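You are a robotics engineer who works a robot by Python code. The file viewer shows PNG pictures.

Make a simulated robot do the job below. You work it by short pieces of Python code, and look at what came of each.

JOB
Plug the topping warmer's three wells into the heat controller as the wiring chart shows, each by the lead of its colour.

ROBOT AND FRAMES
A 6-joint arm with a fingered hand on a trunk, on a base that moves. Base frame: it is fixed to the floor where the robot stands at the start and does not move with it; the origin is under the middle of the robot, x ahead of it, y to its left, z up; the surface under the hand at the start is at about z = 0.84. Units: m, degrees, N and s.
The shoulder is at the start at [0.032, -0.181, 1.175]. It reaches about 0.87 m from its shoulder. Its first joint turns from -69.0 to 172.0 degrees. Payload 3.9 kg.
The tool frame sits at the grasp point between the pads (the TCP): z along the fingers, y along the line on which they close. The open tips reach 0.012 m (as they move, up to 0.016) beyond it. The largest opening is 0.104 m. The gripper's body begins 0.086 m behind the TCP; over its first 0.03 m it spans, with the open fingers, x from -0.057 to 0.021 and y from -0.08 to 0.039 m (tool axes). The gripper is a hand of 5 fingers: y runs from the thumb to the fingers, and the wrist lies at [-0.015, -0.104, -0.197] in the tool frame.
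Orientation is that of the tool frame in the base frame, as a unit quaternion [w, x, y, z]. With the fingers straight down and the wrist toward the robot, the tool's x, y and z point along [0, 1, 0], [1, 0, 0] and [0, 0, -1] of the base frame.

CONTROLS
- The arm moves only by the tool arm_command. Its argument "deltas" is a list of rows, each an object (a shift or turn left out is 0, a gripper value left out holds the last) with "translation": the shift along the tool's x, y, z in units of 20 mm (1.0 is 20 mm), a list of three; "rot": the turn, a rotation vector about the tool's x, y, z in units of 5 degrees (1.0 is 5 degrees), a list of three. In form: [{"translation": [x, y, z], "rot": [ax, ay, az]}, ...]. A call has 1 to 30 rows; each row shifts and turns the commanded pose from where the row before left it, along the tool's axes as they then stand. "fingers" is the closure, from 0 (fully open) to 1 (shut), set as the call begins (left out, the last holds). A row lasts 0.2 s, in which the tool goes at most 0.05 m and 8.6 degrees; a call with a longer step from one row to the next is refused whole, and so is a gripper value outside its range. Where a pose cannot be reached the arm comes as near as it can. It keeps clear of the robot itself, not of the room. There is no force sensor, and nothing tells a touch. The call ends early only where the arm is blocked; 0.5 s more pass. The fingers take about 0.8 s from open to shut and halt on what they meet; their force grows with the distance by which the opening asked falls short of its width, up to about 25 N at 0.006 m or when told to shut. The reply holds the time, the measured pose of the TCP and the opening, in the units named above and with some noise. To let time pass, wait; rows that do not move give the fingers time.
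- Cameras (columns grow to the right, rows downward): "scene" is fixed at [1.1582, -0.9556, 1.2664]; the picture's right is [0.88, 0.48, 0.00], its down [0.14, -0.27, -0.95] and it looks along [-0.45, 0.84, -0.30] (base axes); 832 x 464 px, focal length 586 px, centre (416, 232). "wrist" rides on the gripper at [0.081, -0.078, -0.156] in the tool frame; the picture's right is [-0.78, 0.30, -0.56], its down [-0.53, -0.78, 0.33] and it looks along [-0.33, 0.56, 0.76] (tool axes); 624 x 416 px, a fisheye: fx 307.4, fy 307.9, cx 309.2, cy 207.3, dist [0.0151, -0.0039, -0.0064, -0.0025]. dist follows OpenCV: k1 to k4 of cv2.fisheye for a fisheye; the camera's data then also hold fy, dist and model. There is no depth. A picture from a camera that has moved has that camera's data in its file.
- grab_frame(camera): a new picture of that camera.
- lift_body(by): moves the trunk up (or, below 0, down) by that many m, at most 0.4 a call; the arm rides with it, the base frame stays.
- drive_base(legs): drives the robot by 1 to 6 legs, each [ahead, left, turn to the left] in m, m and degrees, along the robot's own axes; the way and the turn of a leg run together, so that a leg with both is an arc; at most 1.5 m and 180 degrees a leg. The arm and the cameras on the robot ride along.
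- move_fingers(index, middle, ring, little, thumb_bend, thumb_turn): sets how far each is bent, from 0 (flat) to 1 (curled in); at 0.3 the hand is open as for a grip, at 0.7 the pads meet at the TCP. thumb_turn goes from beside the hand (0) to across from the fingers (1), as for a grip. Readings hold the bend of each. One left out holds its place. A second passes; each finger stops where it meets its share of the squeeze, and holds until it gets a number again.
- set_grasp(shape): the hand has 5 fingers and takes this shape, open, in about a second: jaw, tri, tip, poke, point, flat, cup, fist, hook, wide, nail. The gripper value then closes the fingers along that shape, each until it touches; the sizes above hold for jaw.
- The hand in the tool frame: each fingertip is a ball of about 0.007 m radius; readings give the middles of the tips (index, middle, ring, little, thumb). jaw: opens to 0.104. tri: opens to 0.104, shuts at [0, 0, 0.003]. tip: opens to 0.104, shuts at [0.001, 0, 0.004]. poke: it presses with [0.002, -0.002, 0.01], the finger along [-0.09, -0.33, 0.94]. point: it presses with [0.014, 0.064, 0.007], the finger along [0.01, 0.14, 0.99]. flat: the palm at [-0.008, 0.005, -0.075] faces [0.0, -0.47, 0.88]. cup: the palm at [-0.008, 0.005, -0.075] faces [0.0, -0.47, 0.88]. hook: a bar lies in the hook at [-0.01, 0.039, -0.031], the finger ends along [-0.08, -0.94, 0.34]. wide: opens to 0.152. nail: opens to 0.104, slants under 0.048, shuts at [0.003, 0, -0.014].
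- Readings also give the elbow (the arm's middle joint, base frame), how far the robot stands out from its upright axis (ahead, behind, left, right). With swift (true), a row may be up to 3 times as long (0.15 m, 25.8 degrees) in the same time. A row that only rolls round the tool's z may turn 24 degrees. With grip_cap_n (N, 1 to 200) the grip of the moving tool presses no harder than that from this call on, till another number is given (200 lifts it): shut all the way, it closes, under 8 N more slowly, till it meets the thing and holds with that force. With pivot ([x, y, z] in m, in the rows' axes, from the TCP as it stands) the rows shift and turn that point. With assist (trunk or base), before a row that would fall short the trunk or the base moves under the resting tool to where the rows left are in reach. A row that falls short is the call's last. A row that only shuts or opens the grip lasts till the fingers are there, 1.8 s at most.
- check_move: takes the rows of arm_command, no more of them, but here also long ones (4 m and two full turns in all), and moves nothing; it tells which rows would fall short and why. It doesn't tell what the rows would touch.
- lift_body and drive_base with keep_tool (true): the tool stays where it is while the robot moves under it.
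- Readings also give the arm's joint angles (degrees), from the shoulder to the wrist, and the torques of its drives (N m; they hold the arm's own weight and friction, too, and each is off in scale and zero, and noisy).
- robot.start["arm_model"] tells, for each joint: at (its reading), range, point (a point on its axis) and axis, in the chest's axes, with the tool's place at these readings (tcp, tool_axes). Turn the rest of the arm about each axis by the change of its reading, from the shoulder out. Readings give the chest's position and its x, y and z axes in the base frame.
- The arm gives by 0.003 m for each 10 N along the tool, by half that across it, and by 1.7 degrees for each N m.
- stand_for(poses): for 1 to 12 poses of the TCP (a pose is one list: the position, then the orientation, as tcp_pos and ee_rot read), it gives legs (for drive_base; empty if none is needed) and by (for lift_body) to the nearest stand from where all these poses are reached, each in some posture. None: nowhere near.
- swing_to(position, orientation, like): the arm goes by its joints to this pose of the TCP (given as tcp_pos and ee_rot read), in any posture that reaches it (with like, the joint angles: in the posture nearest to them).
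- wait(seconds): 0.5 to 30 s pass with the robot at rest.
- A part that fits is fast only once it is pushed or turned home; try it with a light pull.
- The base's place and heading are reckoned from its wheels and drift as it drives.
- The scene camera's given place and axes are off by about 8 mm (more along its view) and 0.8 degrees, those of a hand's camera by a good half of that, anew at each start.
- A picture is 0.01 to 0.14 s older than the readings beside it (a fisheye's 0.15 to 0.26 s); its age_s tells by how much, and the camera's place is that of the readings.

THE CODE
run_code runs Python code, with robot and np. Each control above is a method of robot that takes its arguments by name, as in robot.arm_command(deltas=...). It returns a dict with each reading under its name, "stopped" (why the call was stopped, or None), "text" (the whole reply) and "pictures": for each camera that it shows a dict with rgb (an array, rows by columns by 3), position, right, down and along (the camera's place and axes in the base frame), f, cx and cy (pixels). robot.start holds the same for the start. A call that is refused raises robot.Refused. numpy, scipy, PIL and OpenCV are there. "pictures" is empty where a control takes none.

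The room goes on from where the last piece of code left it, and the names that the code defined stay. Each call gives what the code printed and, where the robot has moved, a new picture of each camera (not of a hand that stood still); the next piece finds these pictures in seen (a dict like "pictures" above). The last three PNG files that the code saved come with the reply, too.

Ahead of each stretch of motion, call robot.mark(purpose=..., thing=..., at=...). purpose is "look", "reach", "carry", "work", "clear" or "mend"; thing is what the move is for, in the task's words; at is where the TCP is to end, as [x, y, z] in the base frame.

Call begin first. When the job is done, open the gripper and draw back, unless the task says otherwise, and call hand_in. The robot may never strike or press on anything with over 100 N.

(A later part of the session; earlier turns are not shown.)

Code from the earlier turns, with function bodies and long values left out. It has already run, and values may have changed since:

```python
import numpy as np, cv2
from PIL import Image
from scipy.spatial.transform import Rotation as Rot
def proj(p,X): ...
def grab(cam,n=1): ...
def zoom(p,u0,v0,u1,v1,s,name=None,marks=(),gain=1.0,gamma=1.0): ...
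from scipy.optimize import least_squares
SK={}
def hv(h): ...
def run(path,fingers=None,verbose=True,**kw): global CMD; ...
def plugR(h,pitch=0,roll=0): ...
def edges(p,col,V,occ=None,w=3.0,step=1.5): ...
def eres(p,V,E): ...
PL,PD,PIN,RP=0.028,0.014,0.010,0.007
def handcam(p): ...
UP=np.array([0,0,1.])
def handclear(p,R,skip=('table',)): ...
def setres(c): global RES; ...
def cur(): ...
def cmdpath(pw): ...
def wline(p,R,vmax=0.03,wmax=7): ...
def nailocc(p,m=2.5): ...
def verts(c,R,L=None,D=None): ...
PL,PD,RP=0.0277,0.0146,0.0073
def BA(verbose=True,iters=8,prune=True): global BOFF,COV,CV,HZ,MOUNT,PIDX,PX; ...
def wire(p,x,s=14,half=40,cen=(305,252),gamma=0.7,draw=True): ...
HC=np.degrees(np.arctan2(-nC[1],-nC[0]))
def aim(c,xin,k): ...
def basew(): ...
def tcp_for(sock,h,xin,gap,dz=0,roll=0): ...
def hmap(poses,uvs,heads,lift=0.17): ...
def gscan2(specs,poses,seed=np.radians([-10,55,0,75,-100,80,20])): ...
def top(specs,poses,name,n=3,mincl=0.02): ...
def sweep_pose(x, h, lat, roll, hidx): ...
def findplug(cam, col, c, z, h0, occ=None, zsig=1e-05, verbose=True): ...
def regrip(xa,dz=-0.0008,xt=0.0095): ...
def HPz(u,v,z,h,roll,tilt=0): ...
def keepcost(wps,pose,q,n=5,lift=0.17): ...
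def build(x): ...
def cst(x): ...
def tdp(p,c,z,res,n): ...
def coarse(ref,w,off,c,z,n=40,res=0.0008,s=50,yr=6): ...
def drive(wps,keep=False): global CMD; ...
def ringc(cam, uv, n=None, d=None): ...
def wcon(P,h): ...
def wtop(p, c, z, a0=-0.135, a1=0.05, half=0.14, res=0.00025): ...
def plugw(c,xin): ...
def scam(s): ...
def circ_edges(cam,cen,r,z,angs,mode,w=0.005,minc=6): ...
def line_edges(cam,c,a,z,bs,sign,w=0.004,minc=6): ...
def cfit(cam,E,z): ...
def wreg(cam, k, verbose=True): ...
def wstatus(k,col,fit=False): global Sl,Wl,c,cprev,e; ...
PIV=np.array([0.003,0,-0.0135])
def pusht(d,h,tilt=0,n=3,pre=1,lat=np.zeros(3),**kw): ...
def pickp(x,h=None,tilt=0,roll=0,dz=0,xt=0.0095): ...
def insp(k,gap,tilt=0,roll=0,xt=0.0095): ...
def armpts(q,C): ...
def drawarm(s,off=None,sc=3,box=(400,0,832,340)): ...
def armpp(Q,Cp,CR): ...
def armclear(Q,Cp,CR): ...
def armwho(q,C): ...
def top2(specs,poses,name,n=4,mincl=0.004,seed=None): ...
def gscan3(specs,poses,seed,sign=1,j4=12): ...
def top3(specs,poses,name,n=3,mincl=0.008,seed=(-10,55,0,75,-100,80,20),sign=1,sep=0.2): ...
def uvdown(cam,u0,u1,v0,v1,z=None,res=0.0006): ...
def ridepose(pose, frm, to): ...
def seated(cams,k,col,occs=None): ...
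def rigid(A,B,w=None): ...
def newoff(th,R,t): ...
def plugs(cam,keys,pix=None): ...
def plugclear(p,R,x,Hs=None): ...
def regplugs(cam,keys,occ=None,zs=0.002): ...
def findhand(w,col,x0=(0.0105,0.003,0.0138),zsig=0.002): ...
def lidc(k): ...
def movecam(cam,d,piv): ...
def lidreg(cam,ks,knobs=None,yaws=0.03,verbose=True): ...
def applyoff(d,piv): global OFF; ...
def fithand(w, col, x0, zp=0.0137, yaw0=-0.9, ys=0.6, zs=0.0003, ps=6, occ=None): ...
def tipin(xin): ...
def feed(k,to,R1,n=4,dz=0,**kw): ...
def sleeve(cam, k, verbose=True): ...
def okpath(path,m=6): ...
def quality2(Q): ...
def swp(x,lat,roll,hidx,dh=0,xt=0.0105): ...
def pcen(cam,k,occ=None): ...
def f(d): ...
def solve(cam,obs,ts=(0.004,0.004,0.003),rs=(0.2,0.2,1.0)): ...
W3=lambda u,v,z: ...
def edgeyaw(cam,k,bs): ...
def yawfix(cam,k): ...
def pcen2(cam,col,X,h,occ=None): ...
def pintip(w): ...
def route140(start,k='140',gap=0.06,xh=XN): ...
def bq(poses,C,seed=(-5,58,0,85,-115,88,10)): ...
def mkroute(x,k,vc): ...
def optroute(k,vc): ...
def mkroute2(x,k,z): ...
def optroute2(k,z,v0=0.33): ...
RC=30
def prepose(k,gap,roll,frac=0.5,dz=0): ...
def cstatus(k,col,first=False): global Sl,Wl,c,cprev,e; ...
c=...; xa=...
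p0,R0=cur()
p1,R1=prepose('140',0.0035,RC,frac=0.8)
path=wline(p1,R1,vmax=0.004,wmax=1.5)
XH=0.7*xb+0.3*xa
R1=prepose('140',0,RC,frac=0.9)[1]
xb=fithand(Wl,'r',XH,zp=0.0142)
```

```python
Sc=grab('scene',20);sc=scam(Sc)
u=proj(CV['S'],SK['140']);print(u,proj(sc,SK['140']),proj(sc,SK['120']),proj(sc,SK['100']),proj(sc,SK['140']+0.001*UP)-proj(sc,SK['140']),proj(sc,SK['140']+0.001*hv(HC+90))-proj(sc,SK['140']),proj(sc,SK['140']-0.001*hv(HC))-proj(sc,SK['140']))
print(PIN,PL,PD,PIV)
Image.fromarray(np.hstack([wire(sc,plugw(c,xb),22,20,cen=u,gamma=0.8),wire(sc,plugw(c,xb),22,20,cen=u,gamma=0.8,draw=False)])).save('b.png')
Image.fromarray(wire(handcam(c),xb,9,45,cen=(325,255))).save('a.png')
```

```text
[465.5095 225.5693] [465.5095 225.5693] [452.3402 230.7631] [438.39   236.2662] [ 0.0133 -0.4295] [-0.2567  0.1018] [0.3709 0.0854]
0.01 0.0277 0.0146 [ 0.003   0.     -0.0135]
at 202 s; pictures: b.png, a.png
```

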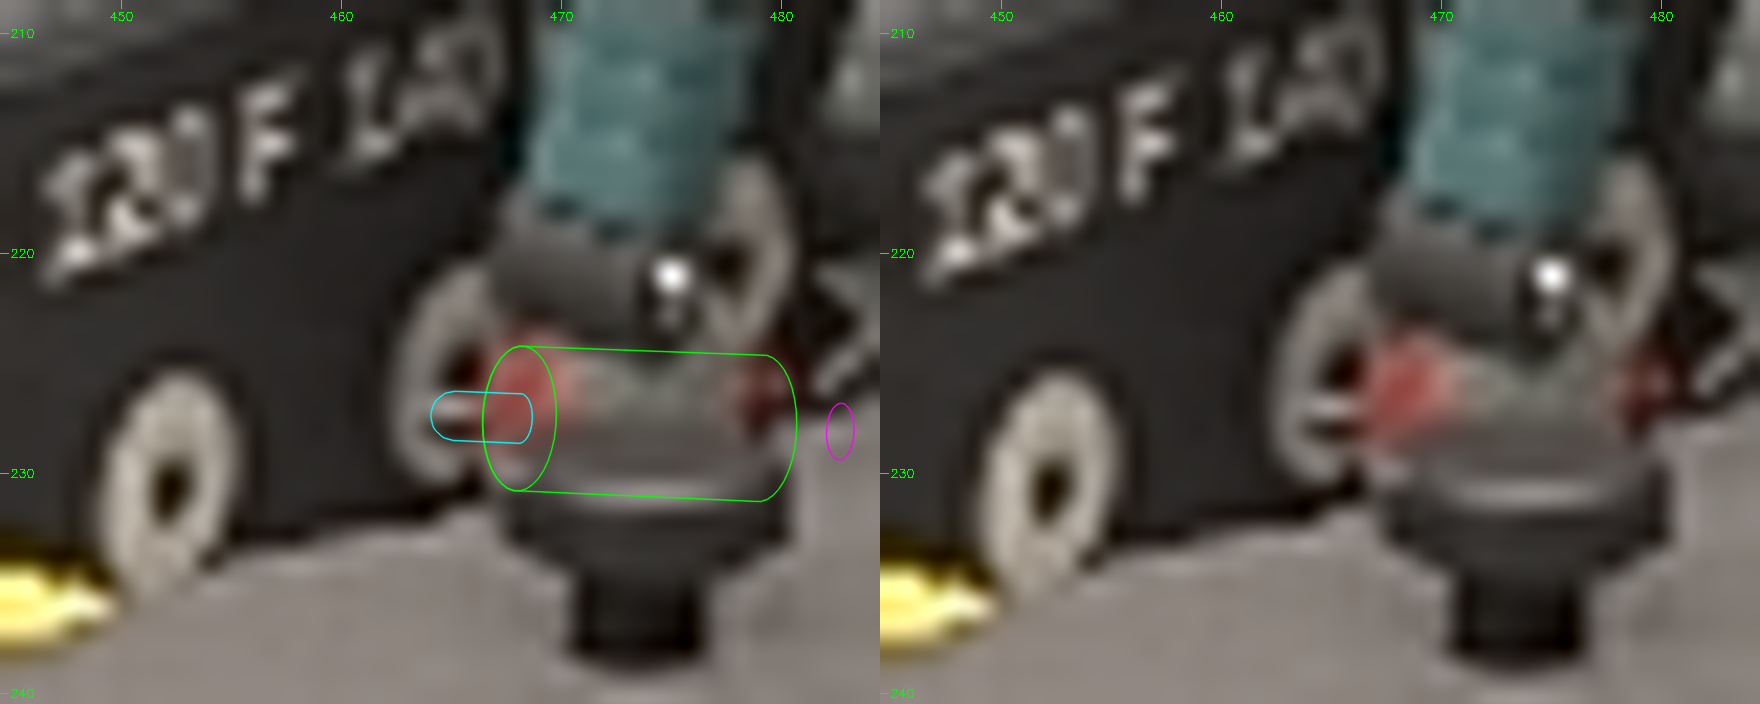

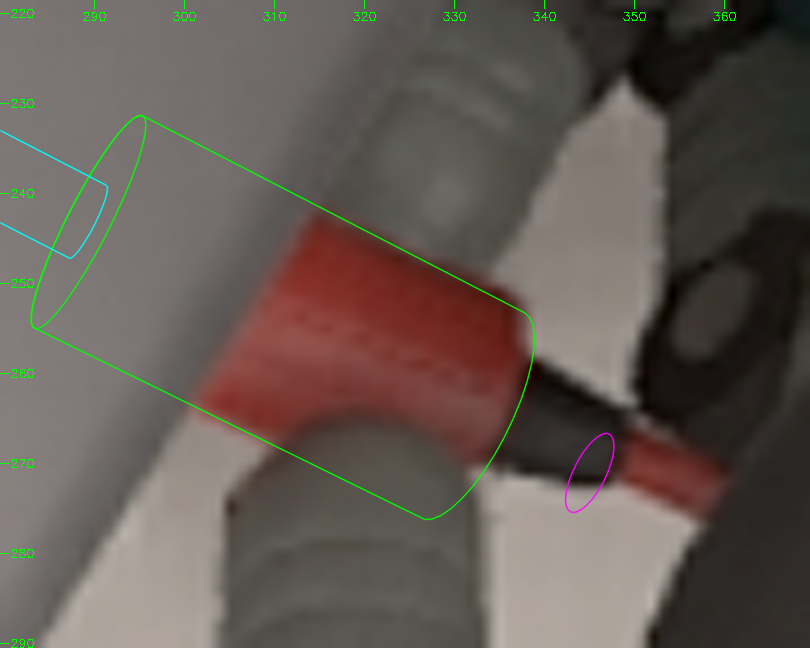

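```python
p0,R0=cur();pv=p0+R0@PIV;pts=[]
for s,t in [(0.5,0),(0.85,0.3),(1,0.7),(1,1)]:
    R=R0@Rot.from_euler('y',8*t,degrees=True).as_matrix();pts.append((pv-hv(HC)*0.0065*s-R@PIV,R))
path=cmdpath(pts);print(handclear(*pts[-1]))
if okpath(path):
    robot.mark(purpose='mend',thing='red plug at the 140 F socket',at=[float(x) for x in pts[-1][0]])
    run(path,fingers=1,grip_cap_n=10)
    XH=xb.copy();cstatus('140','r');xb=fithand(Wl,'r',XH,zp=0.0142,ps=20);aim(c,xb,'140')
    Sc=grab('scene',10);sc=scam(Sc)
    Image.fromarray(np.hstack([wire(sc,plugw(c,xb),22,20,cen=u,gamma=0.8),wire(sc,plugw(c,xb),22,20,cen=u,gamma=0.8,draw=False)])).save('b.png')
    Image.fromarray(wire(handcam(c),xb,9,45,cen=(325,255))).save('a.png')
```

```text
(np.float64(0.02632625141483743), 'ctrl', 10)
n 4 margin 18 arm 0.125 ik 0.0001 hand 0.016 ctrl #10 at row 0 end [  17.   51.   54. -142.   80.  -47.]
quality [22, 22, 22, 22] | every row is in reach
t 202.9 stop None tcp [0.6848 0.1587 0.8683] err mm [-0.7 -1.8 -1.9] rot err [ 0.16 -0.13 -0.04] open 0.0101
   joints [16.3, 51.1, 0.0, 54.5, -142.7, 80.7, -46.4] tq [9.45, 14.21, 0.82, 3.71, 0.51, -0.07, 0.02]
W9 W32 14 [0.0003 0.0007] [0.0002 0.0003]
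W18 W32 14 [0.0003 0.0007] [0.0002 0.0003]
WG1 W32 12 [0.0003 0.0008] [0.0002 0.0003]
it 4 mount deg [0.24 0.76 0.21] mm [1.1 0.6 6.4] sd [0.6 0.6 0.8] heights [0.8408 0.9353] [0.001  0.0009]
base [[0.0, -0.0, 0.0], [1.4, -0.7, 0.0], [3.8, 9.2, 0.5], [-18.8, 17.7, -2.7], [-17.0, 12.6, -2.3], [-15.1, 25.3, -3.6]]
W31 [ 0.05 -0.02 -0.05] [ 0.3 -0.2 -1.2] | W32 [ 0.01 -0.02  0.15] [-0.4 -0.6 -0.9] | 
large: {'cFR:W0': 2.9}
lag -0.2 d [ 0.1 -0.6  0.1]
tip: in -3.2 left 1.3 up -0.1 mm; yaw 0.7 pitch -1.0
inhand [  0.0097   0.0009   0.0121  -1.2838 -17.3425] rms 0.67
tip: in -2.6 left 2.3 up -3.4 mm; yaw 3.3 pitch -6.6
at 203 s; pictures: scene, wrist, b.png, a.png
```

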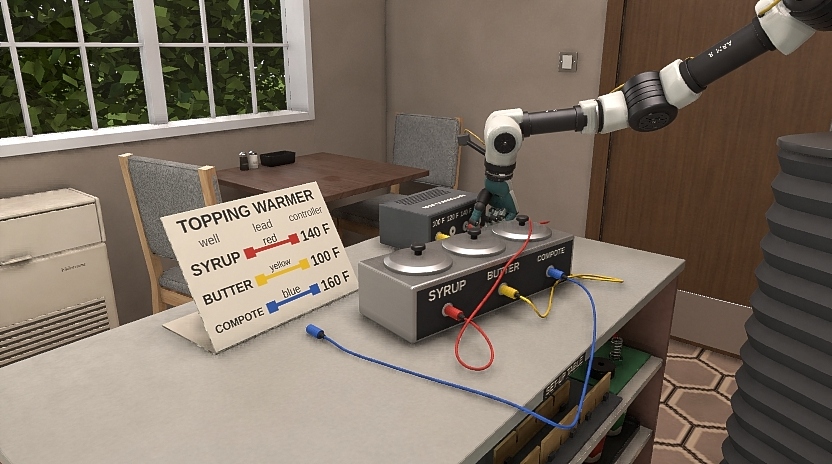

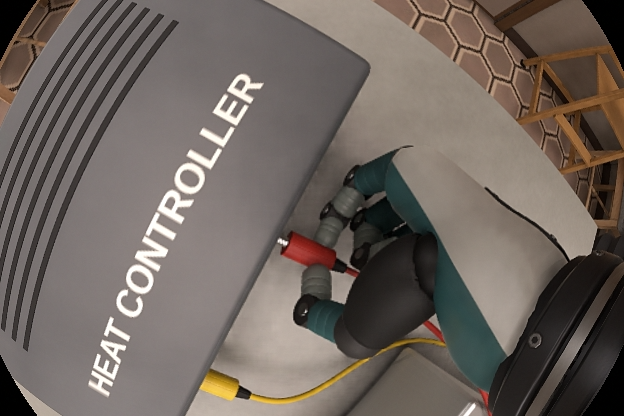

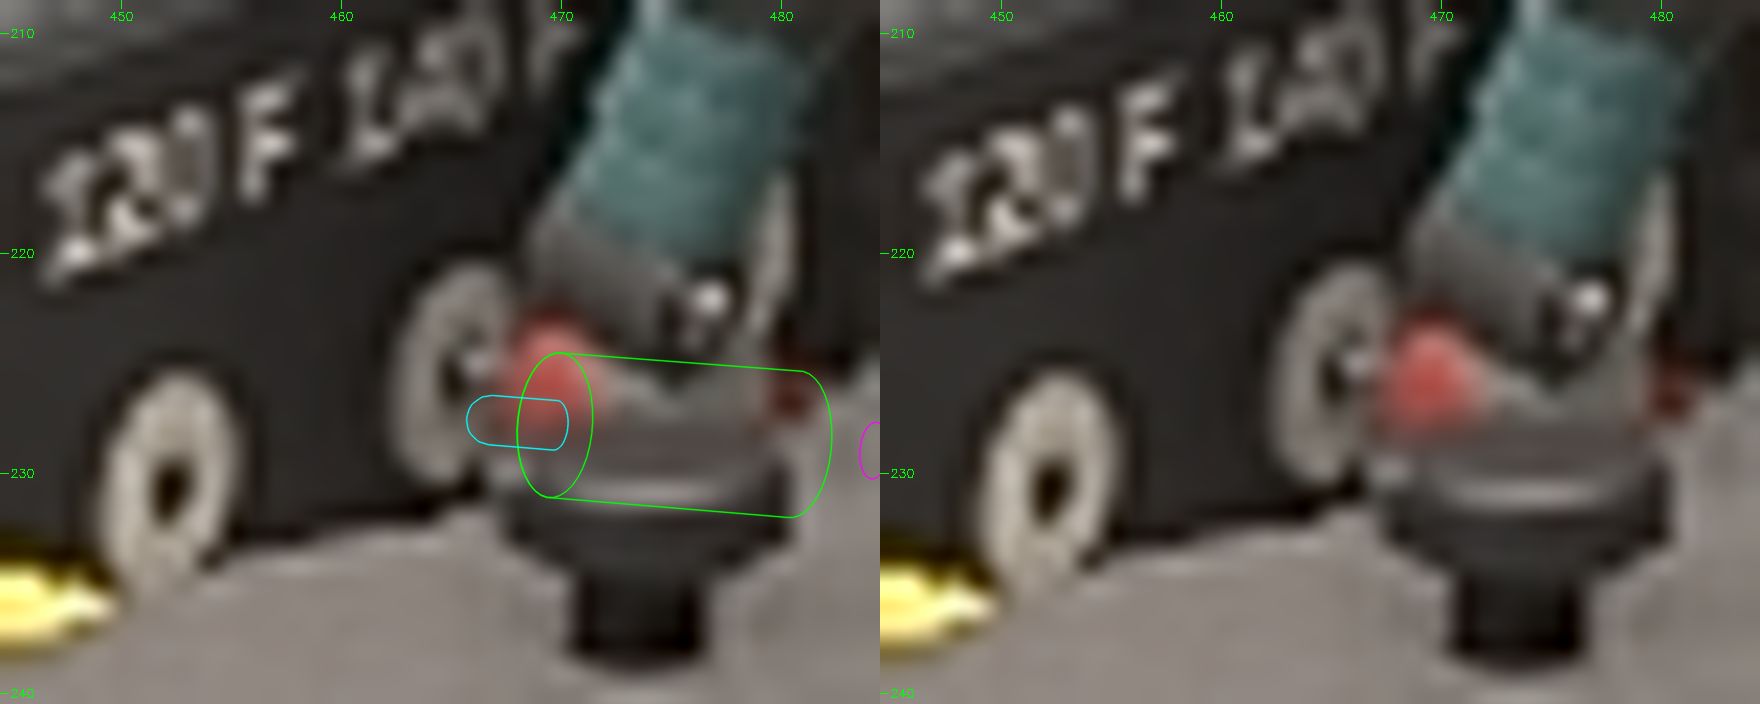

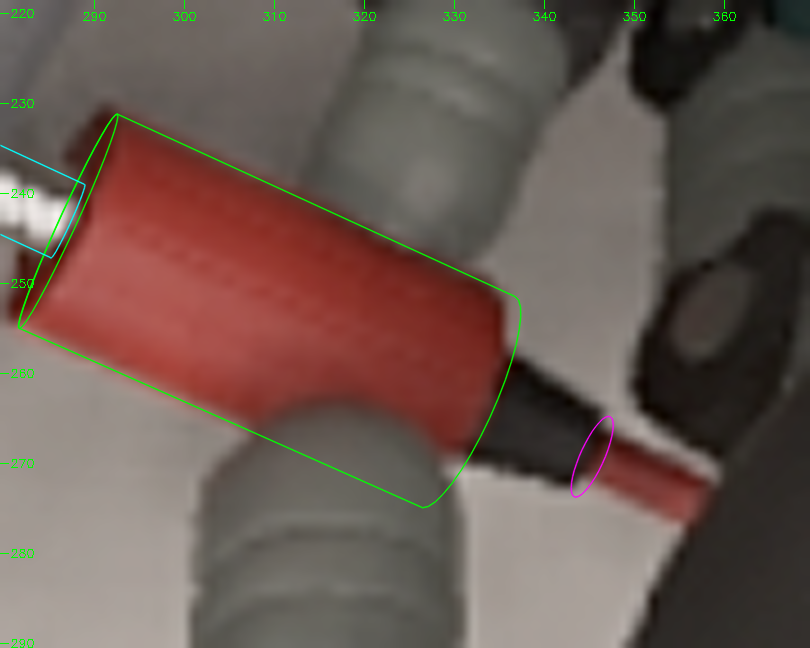

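```python
Wl2=grab('wrist',12)
zoom(Wl2,265,220,365,290,14,'a.png',gamma=0.6)
```

```text
at 203 s; pictures: a.png
```

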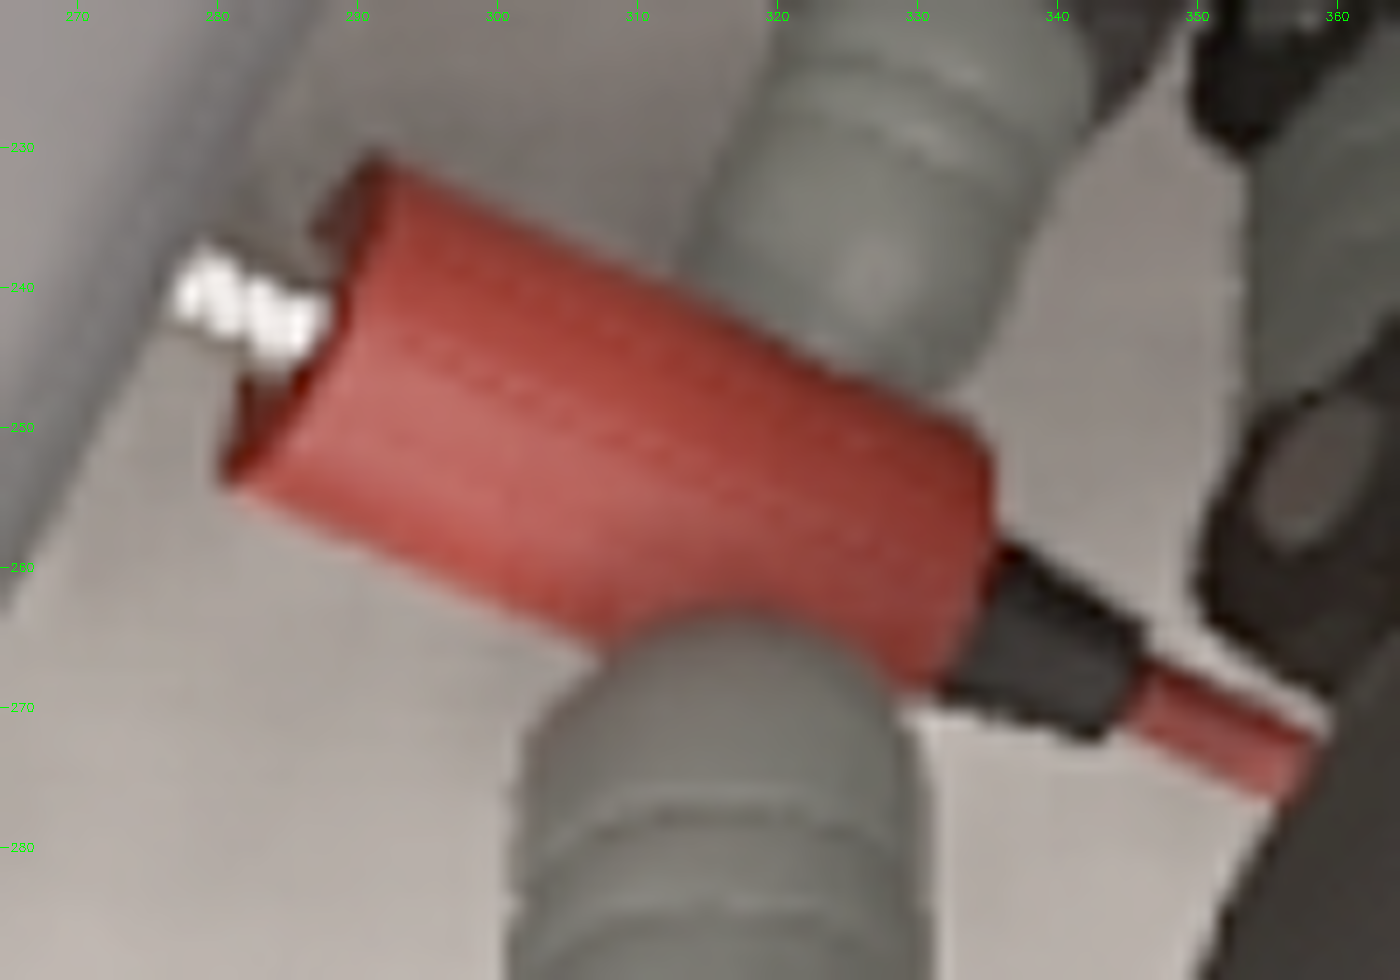

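```python
def fithand2(w,col,x0,pp,ps=1.0,zp=0.0142,zs=0.0004,occ=None):
    cam=handcam(w);occ=occ or nailocc(w);x=np.array(x0[:5],float)
    mkV=lambda x:verts(x[:3],plugR(x[3],x[4]))
    for it in range(5):
        E=edges(cam,col,mkV(x),occ,4 if it<2 else 2)
        f=lambda x:np.r_[eres(cam,mkV(x),E)/1.5,3*(x[2]-(x[0]-0.003)*np.tan(np.radians(x[4]))-zp)/zs,x[3]/10,3*(x[4]-pp)/ps]
        x=least_squares(f,x,x_scale=[.001,.001,.001,1,1],loss='soft_l1').x
    print('inhand',x.round(4),'rms %.2f'%np.sqrt(np.mean(eres(cam,mkV(x),E)**2)));return np.r_[x,0,PL,PD]
no=nailocc(Wl);oc=lambda x:no(x) or (x[0]-291)*22+(x[1]-231)*10.5<40
ims=[];ims2=[]
for pp,zp in[(-10.5,0.0142),(-8,0.0142),(-10.5,0.0155)]:
    x2=fithand2(Wl,'r',[0.0105,0.0013,0.013,2,pp],pp,zp=zp,occ=oc);aim(c,x2,'140')
    ims.append(wire(handcam(c),x2,7,45,cen=(315,255)));ims2.append(wire(sc,plugw(c,x2),22,14,cen=u+[4,0],gamma=0.8))
Image.fromarray(np.hstack(ims)).save('a.png');Image.fromarray(np.hstack(ims2)).save('b.png')
```

```text
inhand [  0.0107   0.0014   0.0128   1.8054 -10.496 ] rms 0.28
tip: in -1.6 left 2.0 up 0.7 mm; yaw 2.5 pitch 0.9
inhand [ 0.011   0.0016  0.0131  3.1783 -8.0017] rms 0.27
tip: in -1.5 left 2.0 up 2.2 mm; yaw 2.5 pitch 3.7
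inhand [  0.0115   0.0021   0.0139   1.5127 -10.5006] rms 0.31
tip: in -1.1 left 1.9 up 2.1 mm; yaw 2.3 pitch 0.7
at 203 s; pictures: a.png, b.png
```

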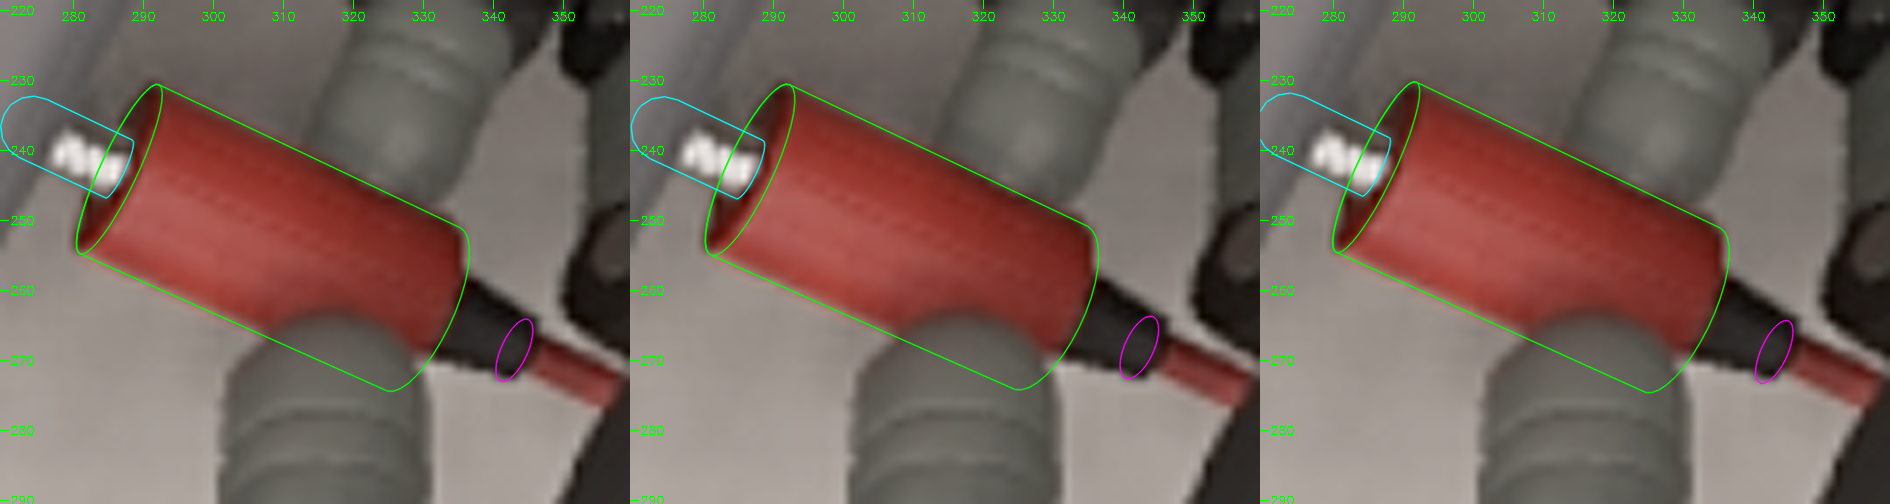

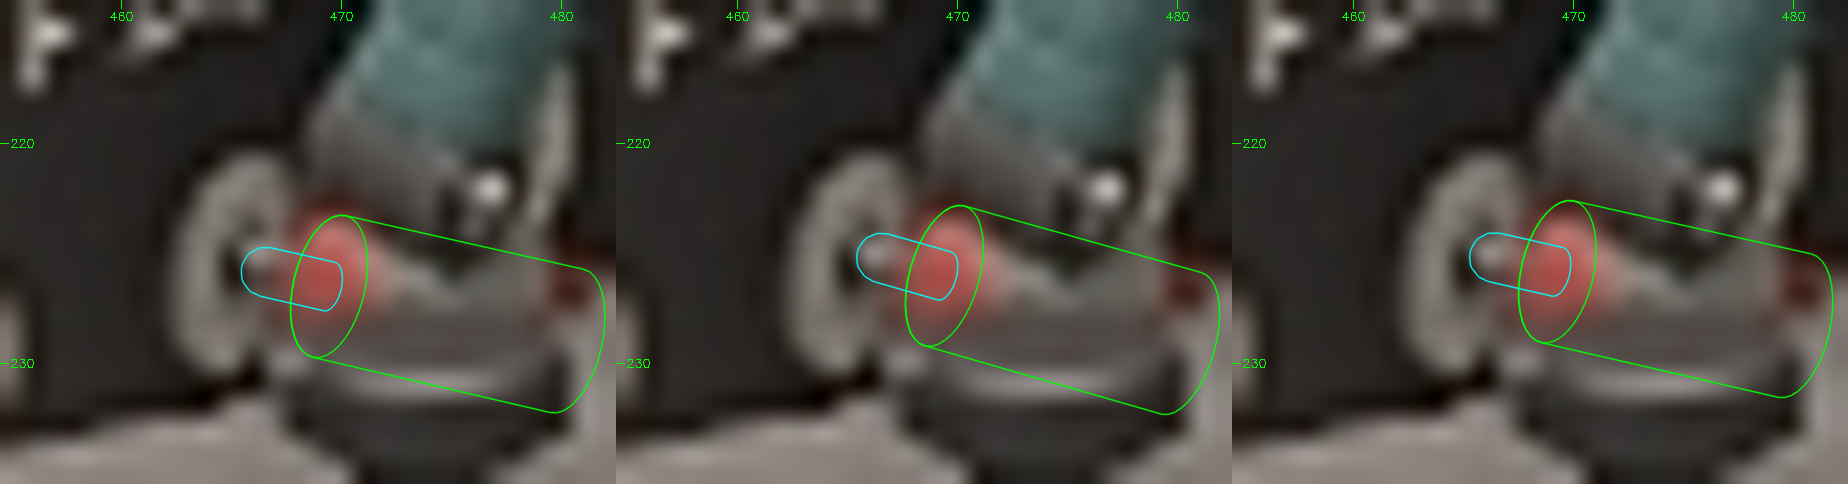

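```python
XH=fithand2(Wl,'r',[0.0105,0.0013,0.013,2,-10.3],-10.3,zp=0.0143,occ=oc);setres(c);aim(c,XH,'140')
p1,R1=prepose('140',0.0018,RC,frac=1)
t=tipin(XH);pts=[(p1,R1)]*2+[(SK['140']+hv(HC)*a-R1@t,R1) for a in (-0.0005,0.001,0.0025,0.004)]
path=cmdpath(pts);print(handclear(*pts[-1]),np.degrees(Rot.from_matrix(cur()[1].T@R1).as_rotvec()).round(2))
if okpath(path):
    robot.mark(purpose='work',thing='red plug into the 140 F socket',at=[float(x) for x in prepose('140',-0.015,RC,frac=1)[0]])
    run(path,fingers=1,grip_cap_n=10)
    cstatus('140','r');sleeve(c,'140')
    Sc=grab('scene',10);sc=scam(Sc)
    Image.fromarray(np.hstack([wire(sc,plugw(c,XH),22,20,cen=u,gamma=0.8),wire(sc,plugw(c,XH),22,20,cen=u,gamma=0.8,draw=False)])).save('b.png')
```

```text
inhand [  0.0108   0.0015   0.0129   1.8678 -10.2969] rms 0.28
RES [-1.2 -1.4 -2.5] rot [ 0.15 -0.15  0.05]
tip: in -1.6 left 2.0 up 0.9 mm; yaw 2.5 pitch 1.1
(np.float64(0.021758289107793382), 'ctrl', 2) [-0.12  0.17  2.72]
n 6 margin 21 arm 0.128 ik 0.0001 hand 0.023 ctrl #2 at row 5 end [  19.   51.   51. -143.   81.  -47.]
quality [22, 22, 22, 22, 22, 21] | every row is in reach
t 204.2 stop None tcp [0.6797 0.1603 0.8683] err mm [-0.3 -1.3 -1.7] rot err [ 0.45 -0.14  0.2 ] open 0.0101
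   joints [18.7, 50.7, 0.0, 51.2, -142.9, 81.3, -46.7] tq [10.28, 14.52, 0.81, 4.0, 0.23, -0.42, 0.06]
W9 W33 13 [-0.0019  0.0001] [0.     0.0002]
W18 W33 13 [-0.0019  0.0001] [0.     0.0002]
WG1 W33 12 [-0.0019  0.0002] [0.     0.0003]
it 4 mount deg [0.25 0.76 0.21] mm [1.1 0.6 6.4] sd [0.6 0.6 0.8] heights [0.8408 0.9353] [0.001  0.0009]
base [[0.0, -0.0, 0.0], [1.3, -0.7, 0.0], [3.7, 9.1, 0.5], [-18.9, 17.7, -2.7], [-17.0, 12.6, -2.3], [-14.9, 25.2, -3.6]]
W32 [ 0.01 -0.02  0.16] [-0.6 -0.5 -0.8] | W33 [ 0.03 -0.01 -0.06] [ 1.5 -0.3 -0.6] | 
large: {'cFR:W0': 2.9}
lag -2.3 d [2.4 0.3 0.7]
tip: in 1.5 left -0.6 up 0.6 mm; yaw 0.1 pitch -0.1
140 sleeve end 38.9 mm lat 3.5 (contrast 73)
at 204 s; pictures: scene, wrist, a.png, b.png
```

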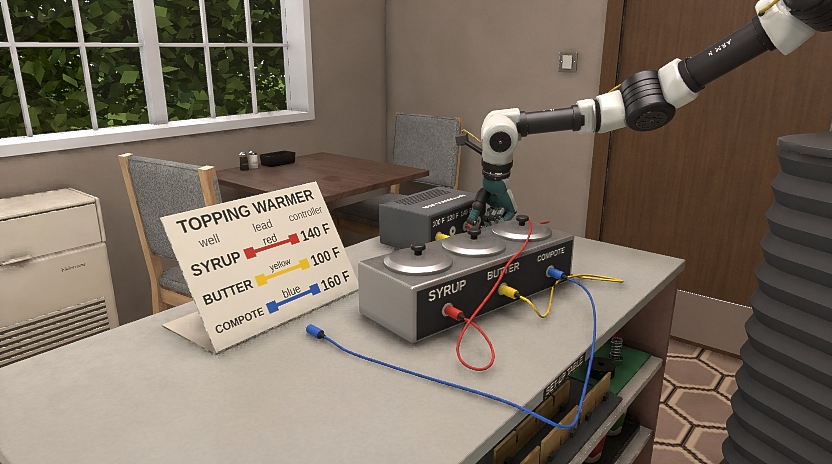

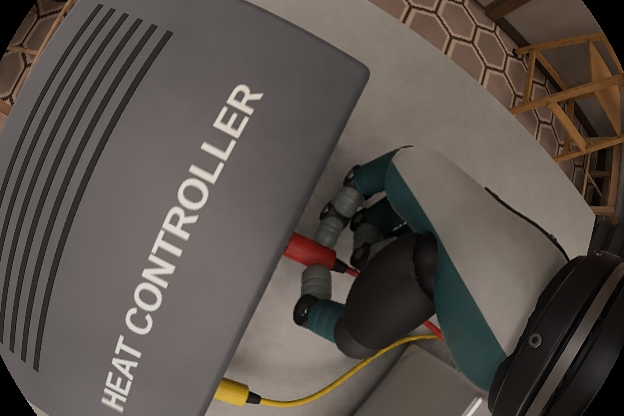

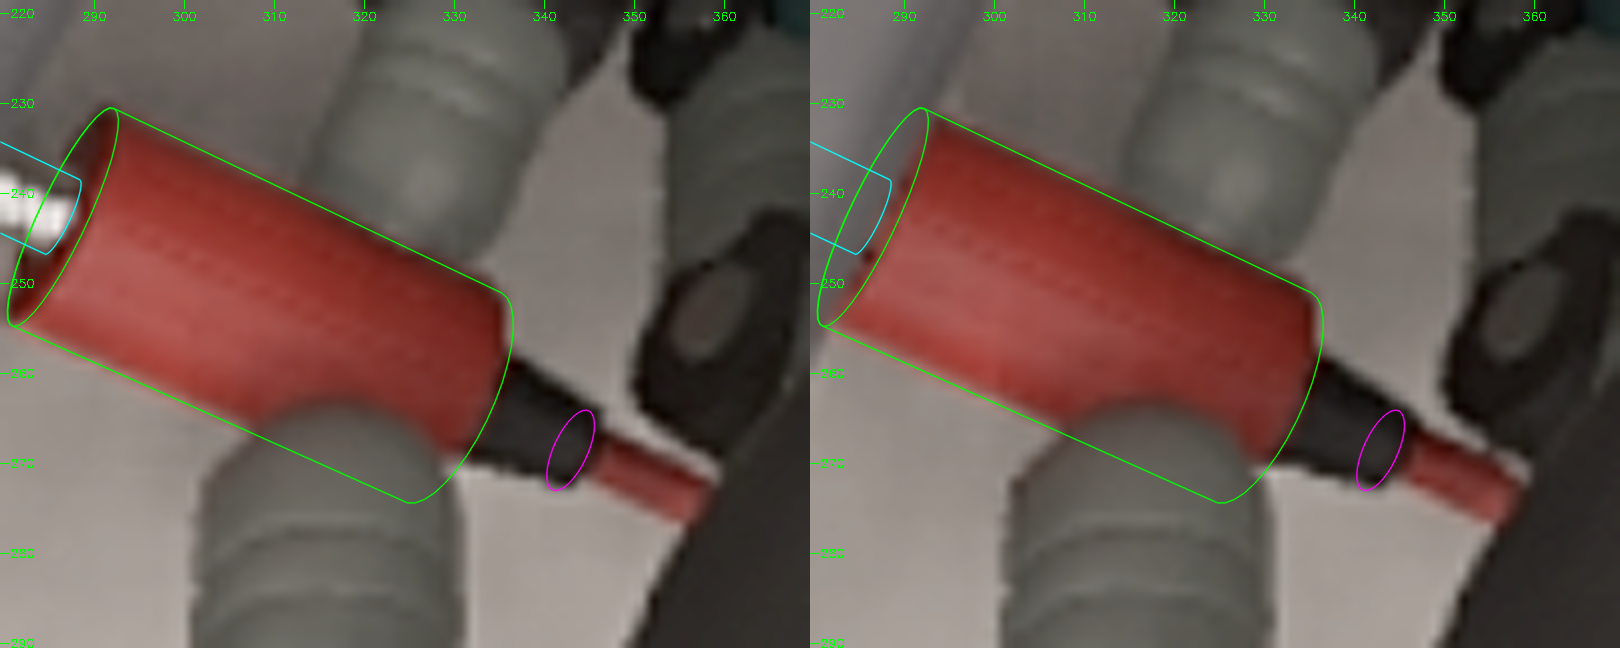

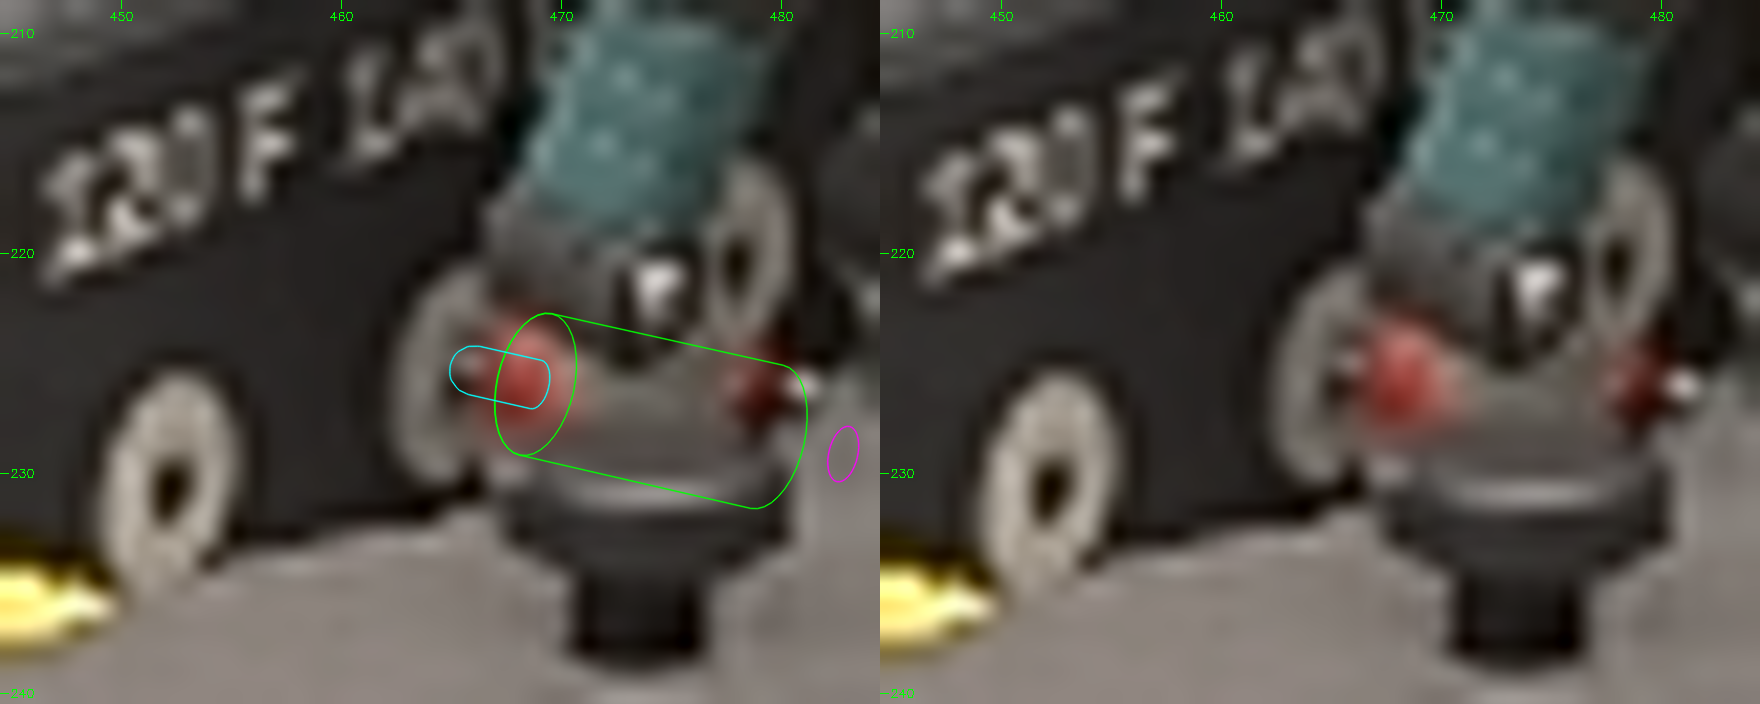

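```python
pusht(0.007,HC,0,fingers=1,grip_cap_n=15)
cstatus('140','r');sleeve(c,'140')
Sc=grab('scene',10);sc=scam(Sc)
Image.fromarray(np.hstack([wire(sc,plugw(c,XH),22,20,cen=u,gamma=0.8),wire(sc,plugw(c,XH),22,20,cen=u,gamma=0.8,draw=False)])).save('b.png')
```

```text
t 205.3 stop None tcp [0.6763 0.1603 0.869 ] err mm [ 3.2 -2.2 -1. ] rot err [ 0.45 -0.14  0.2 ] open 0.0086
   joints [20.2, 50.5, 0.0, 48.9, -143.6, 80.7, -48.1] tq [12.55, 17.71, 0.35, 4.21, -0.36, -1.5, 0.33]
W9 W34 14 [-0.0016 -0.0004] [0.0001 0.0003]
W18 W34 13 [-0.0016 -0.0004] [0.     0.0003]
WG1 W34 13 [-0.0016 -0.0003] [0.0001 0.0003]
it 4 mount deg [0.26 0.74 0.2 ] mm [1.  0.6 6.4] sd [0.5 0.6 0.8] heights [0.8407 0.9353] [0.001  0.0009]
base [[0.0, -0.0, 0.0], [1.3, -0.7, 0.0], [3.7, 9.1, 0.5], [-19.0, 17.7, -2.7], [-17.1, 12.7, -2.3], [-14.8, 25.2, -3.6]]
W33 [ 0.03 -0.01 -0.06] [ 1.3 -0.3 -0.5] | W34 [-0.01  0.02 -0.02] [ 1.3  0.1 -0.8] | 
large: {'cFR:W0': 2.9}
lag -4.2 d [4.4 1.  0.9]
tip: in 6.4 left -1.7 up 0.9 mm; yaw 0.2 pitch -0.1
140 sleeve end 43.7 mm lat -0.4 (contrast 115)
at 205 s; pictures: scene, wrist, a.png, b.png
```

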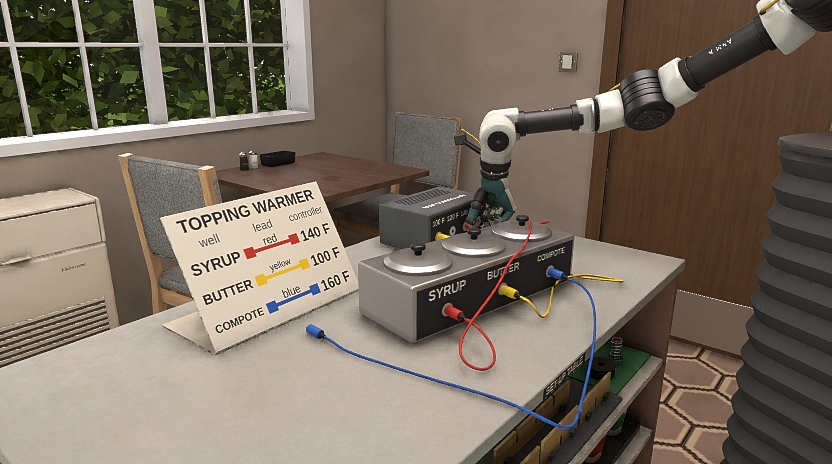

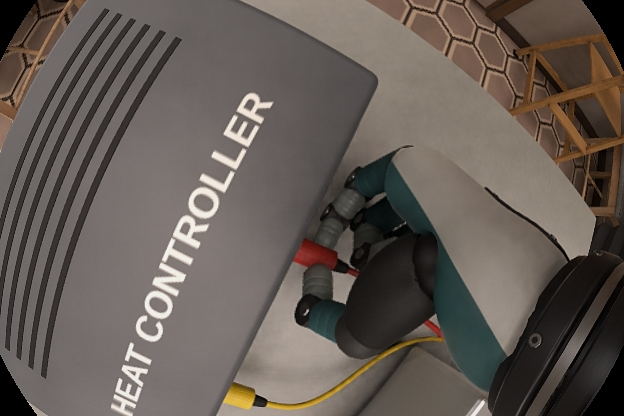

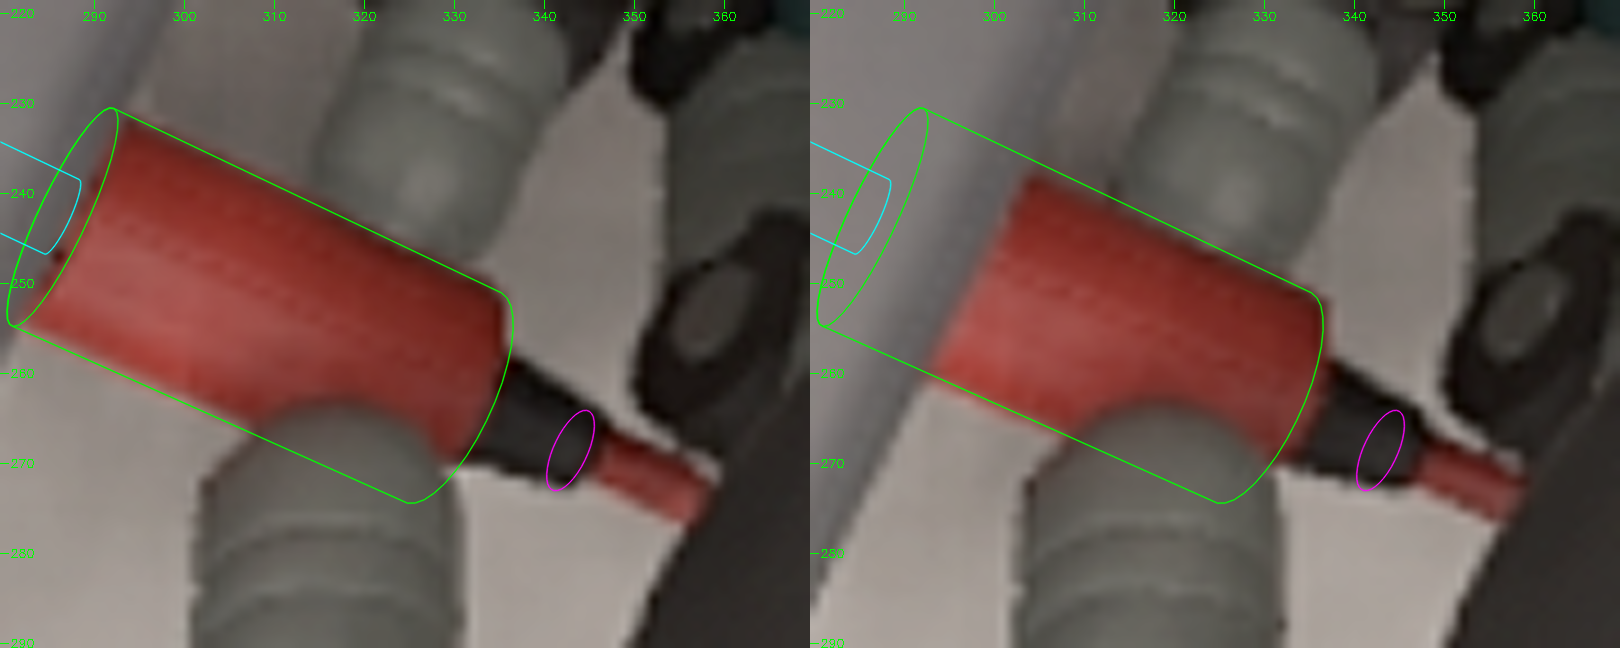

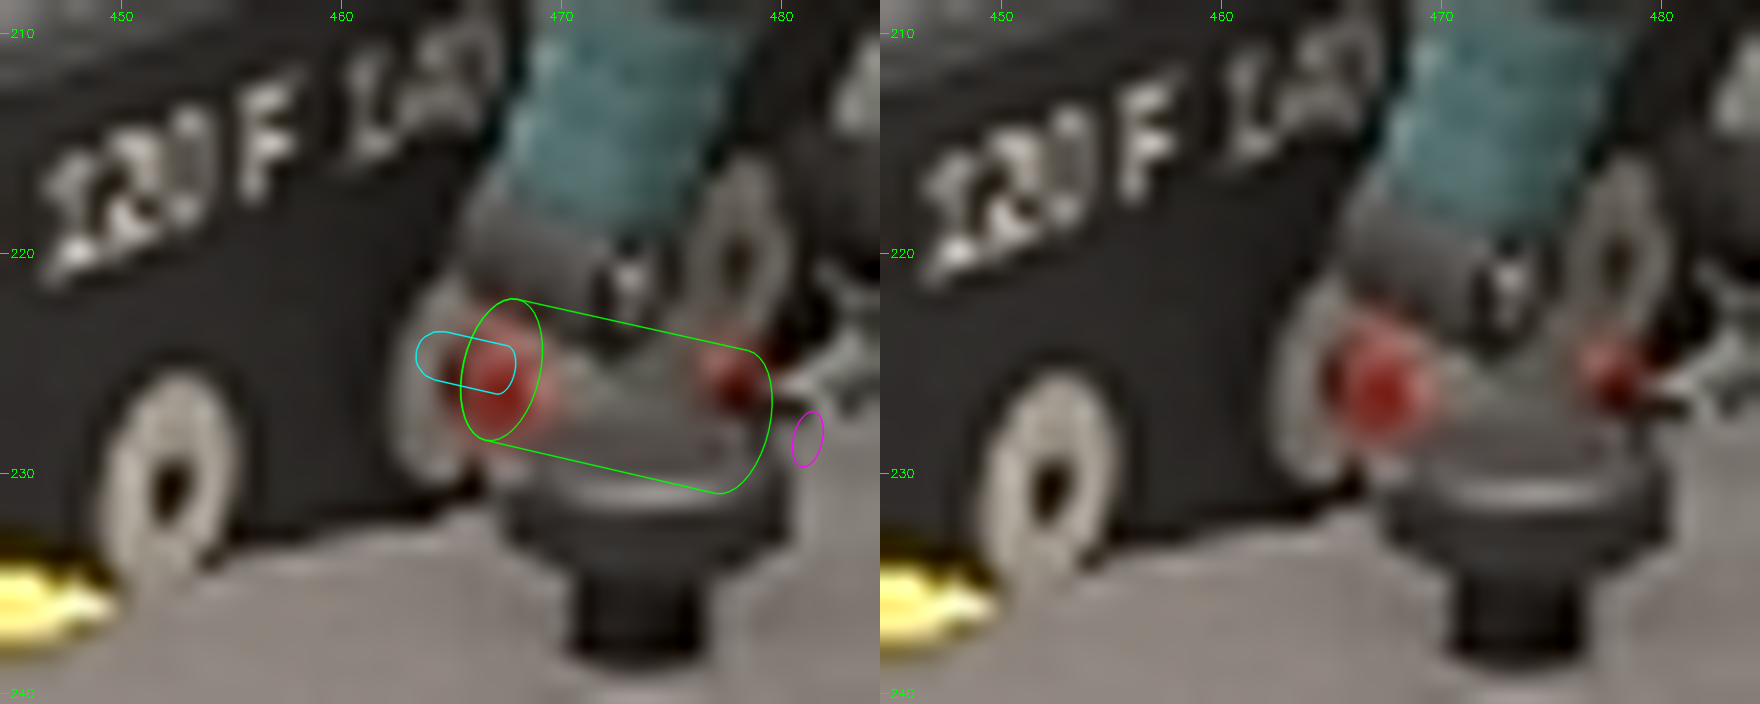

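```python
pusht(0.008,HC,0,lat=0.0014*hv(HC+90)-0.0013*UP,fingers=1,grip_cap_n=22)
cstatus('140','r');sleeve(c,'140');sleeve(c,'100')
Sc=grab('scene',10);sc=scam(Sc)
Image.fromarray(np.hstack([wire(sc,plugw(c,XH),22,20,cen=u,gamma=0.8),wire(sc,plugw(c,XH),22,20,cen=u,gamma=0.8,draw=False)])).save('b.png')
```

```text
t 206.5 stop None tcp [0.6705 0.1617 0.867 ] err mm [ 5.5 -0.4 -1.7] rot err [ 0.39 -0.3  -0.  ] open 0.0084
   joints [22.7, 49.7, 0.0, 45.2, -145.1, 79.7, -50.0] tq [13.34, 18.96, 0.59, 4.22, -0.88, -2.28, 0.31]
W9 W35 13 [-0.0015 -0.0002] [0.0002 0.0004]
W18 W35 12 [-0.0015 -0.0001] [0.0001 0.0004]
WG1 W35 12 [-0.0014 -0.0001] [0.0001 0.0004]
it 4 mount deg [0.28 0.73 0.19] mm [0.9 0.7 6.5] sd [0.5 0.6 0.8] heights [0.8407 0.9353] [0.001  0.0009]
base [[0.0, -0.0, 0.0], [1.3, -0.8, -0.0], [3.5, 9.1, 0.5], [-19.1, 17.7, -2.7], [-17.2, 12.9, -2.3], [-14.7, 25.2, -3.6]]
W34 [-0.01  0.02 -0.02] [ 1.1  0.1 -0.7] | W35 [0.01 0.02 0.  ] [ 1.1 -0.1 -1.2] | 
large: {'cFR:W0': 2.9}
lag -5.3 d [ 5.7  1.2 -0.2]
tip: in 13.1 left -0.8 up -1.6 mm; yaw 0.0 pitch -0.2
140 sleeve end 36.0 mm lat 0.5 (contrast 96)
100 sleeve end 37.3 mm lat -0.4 (contrast 210)
at 207 s; pictures: scene, wrist, a.png, b.png
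```

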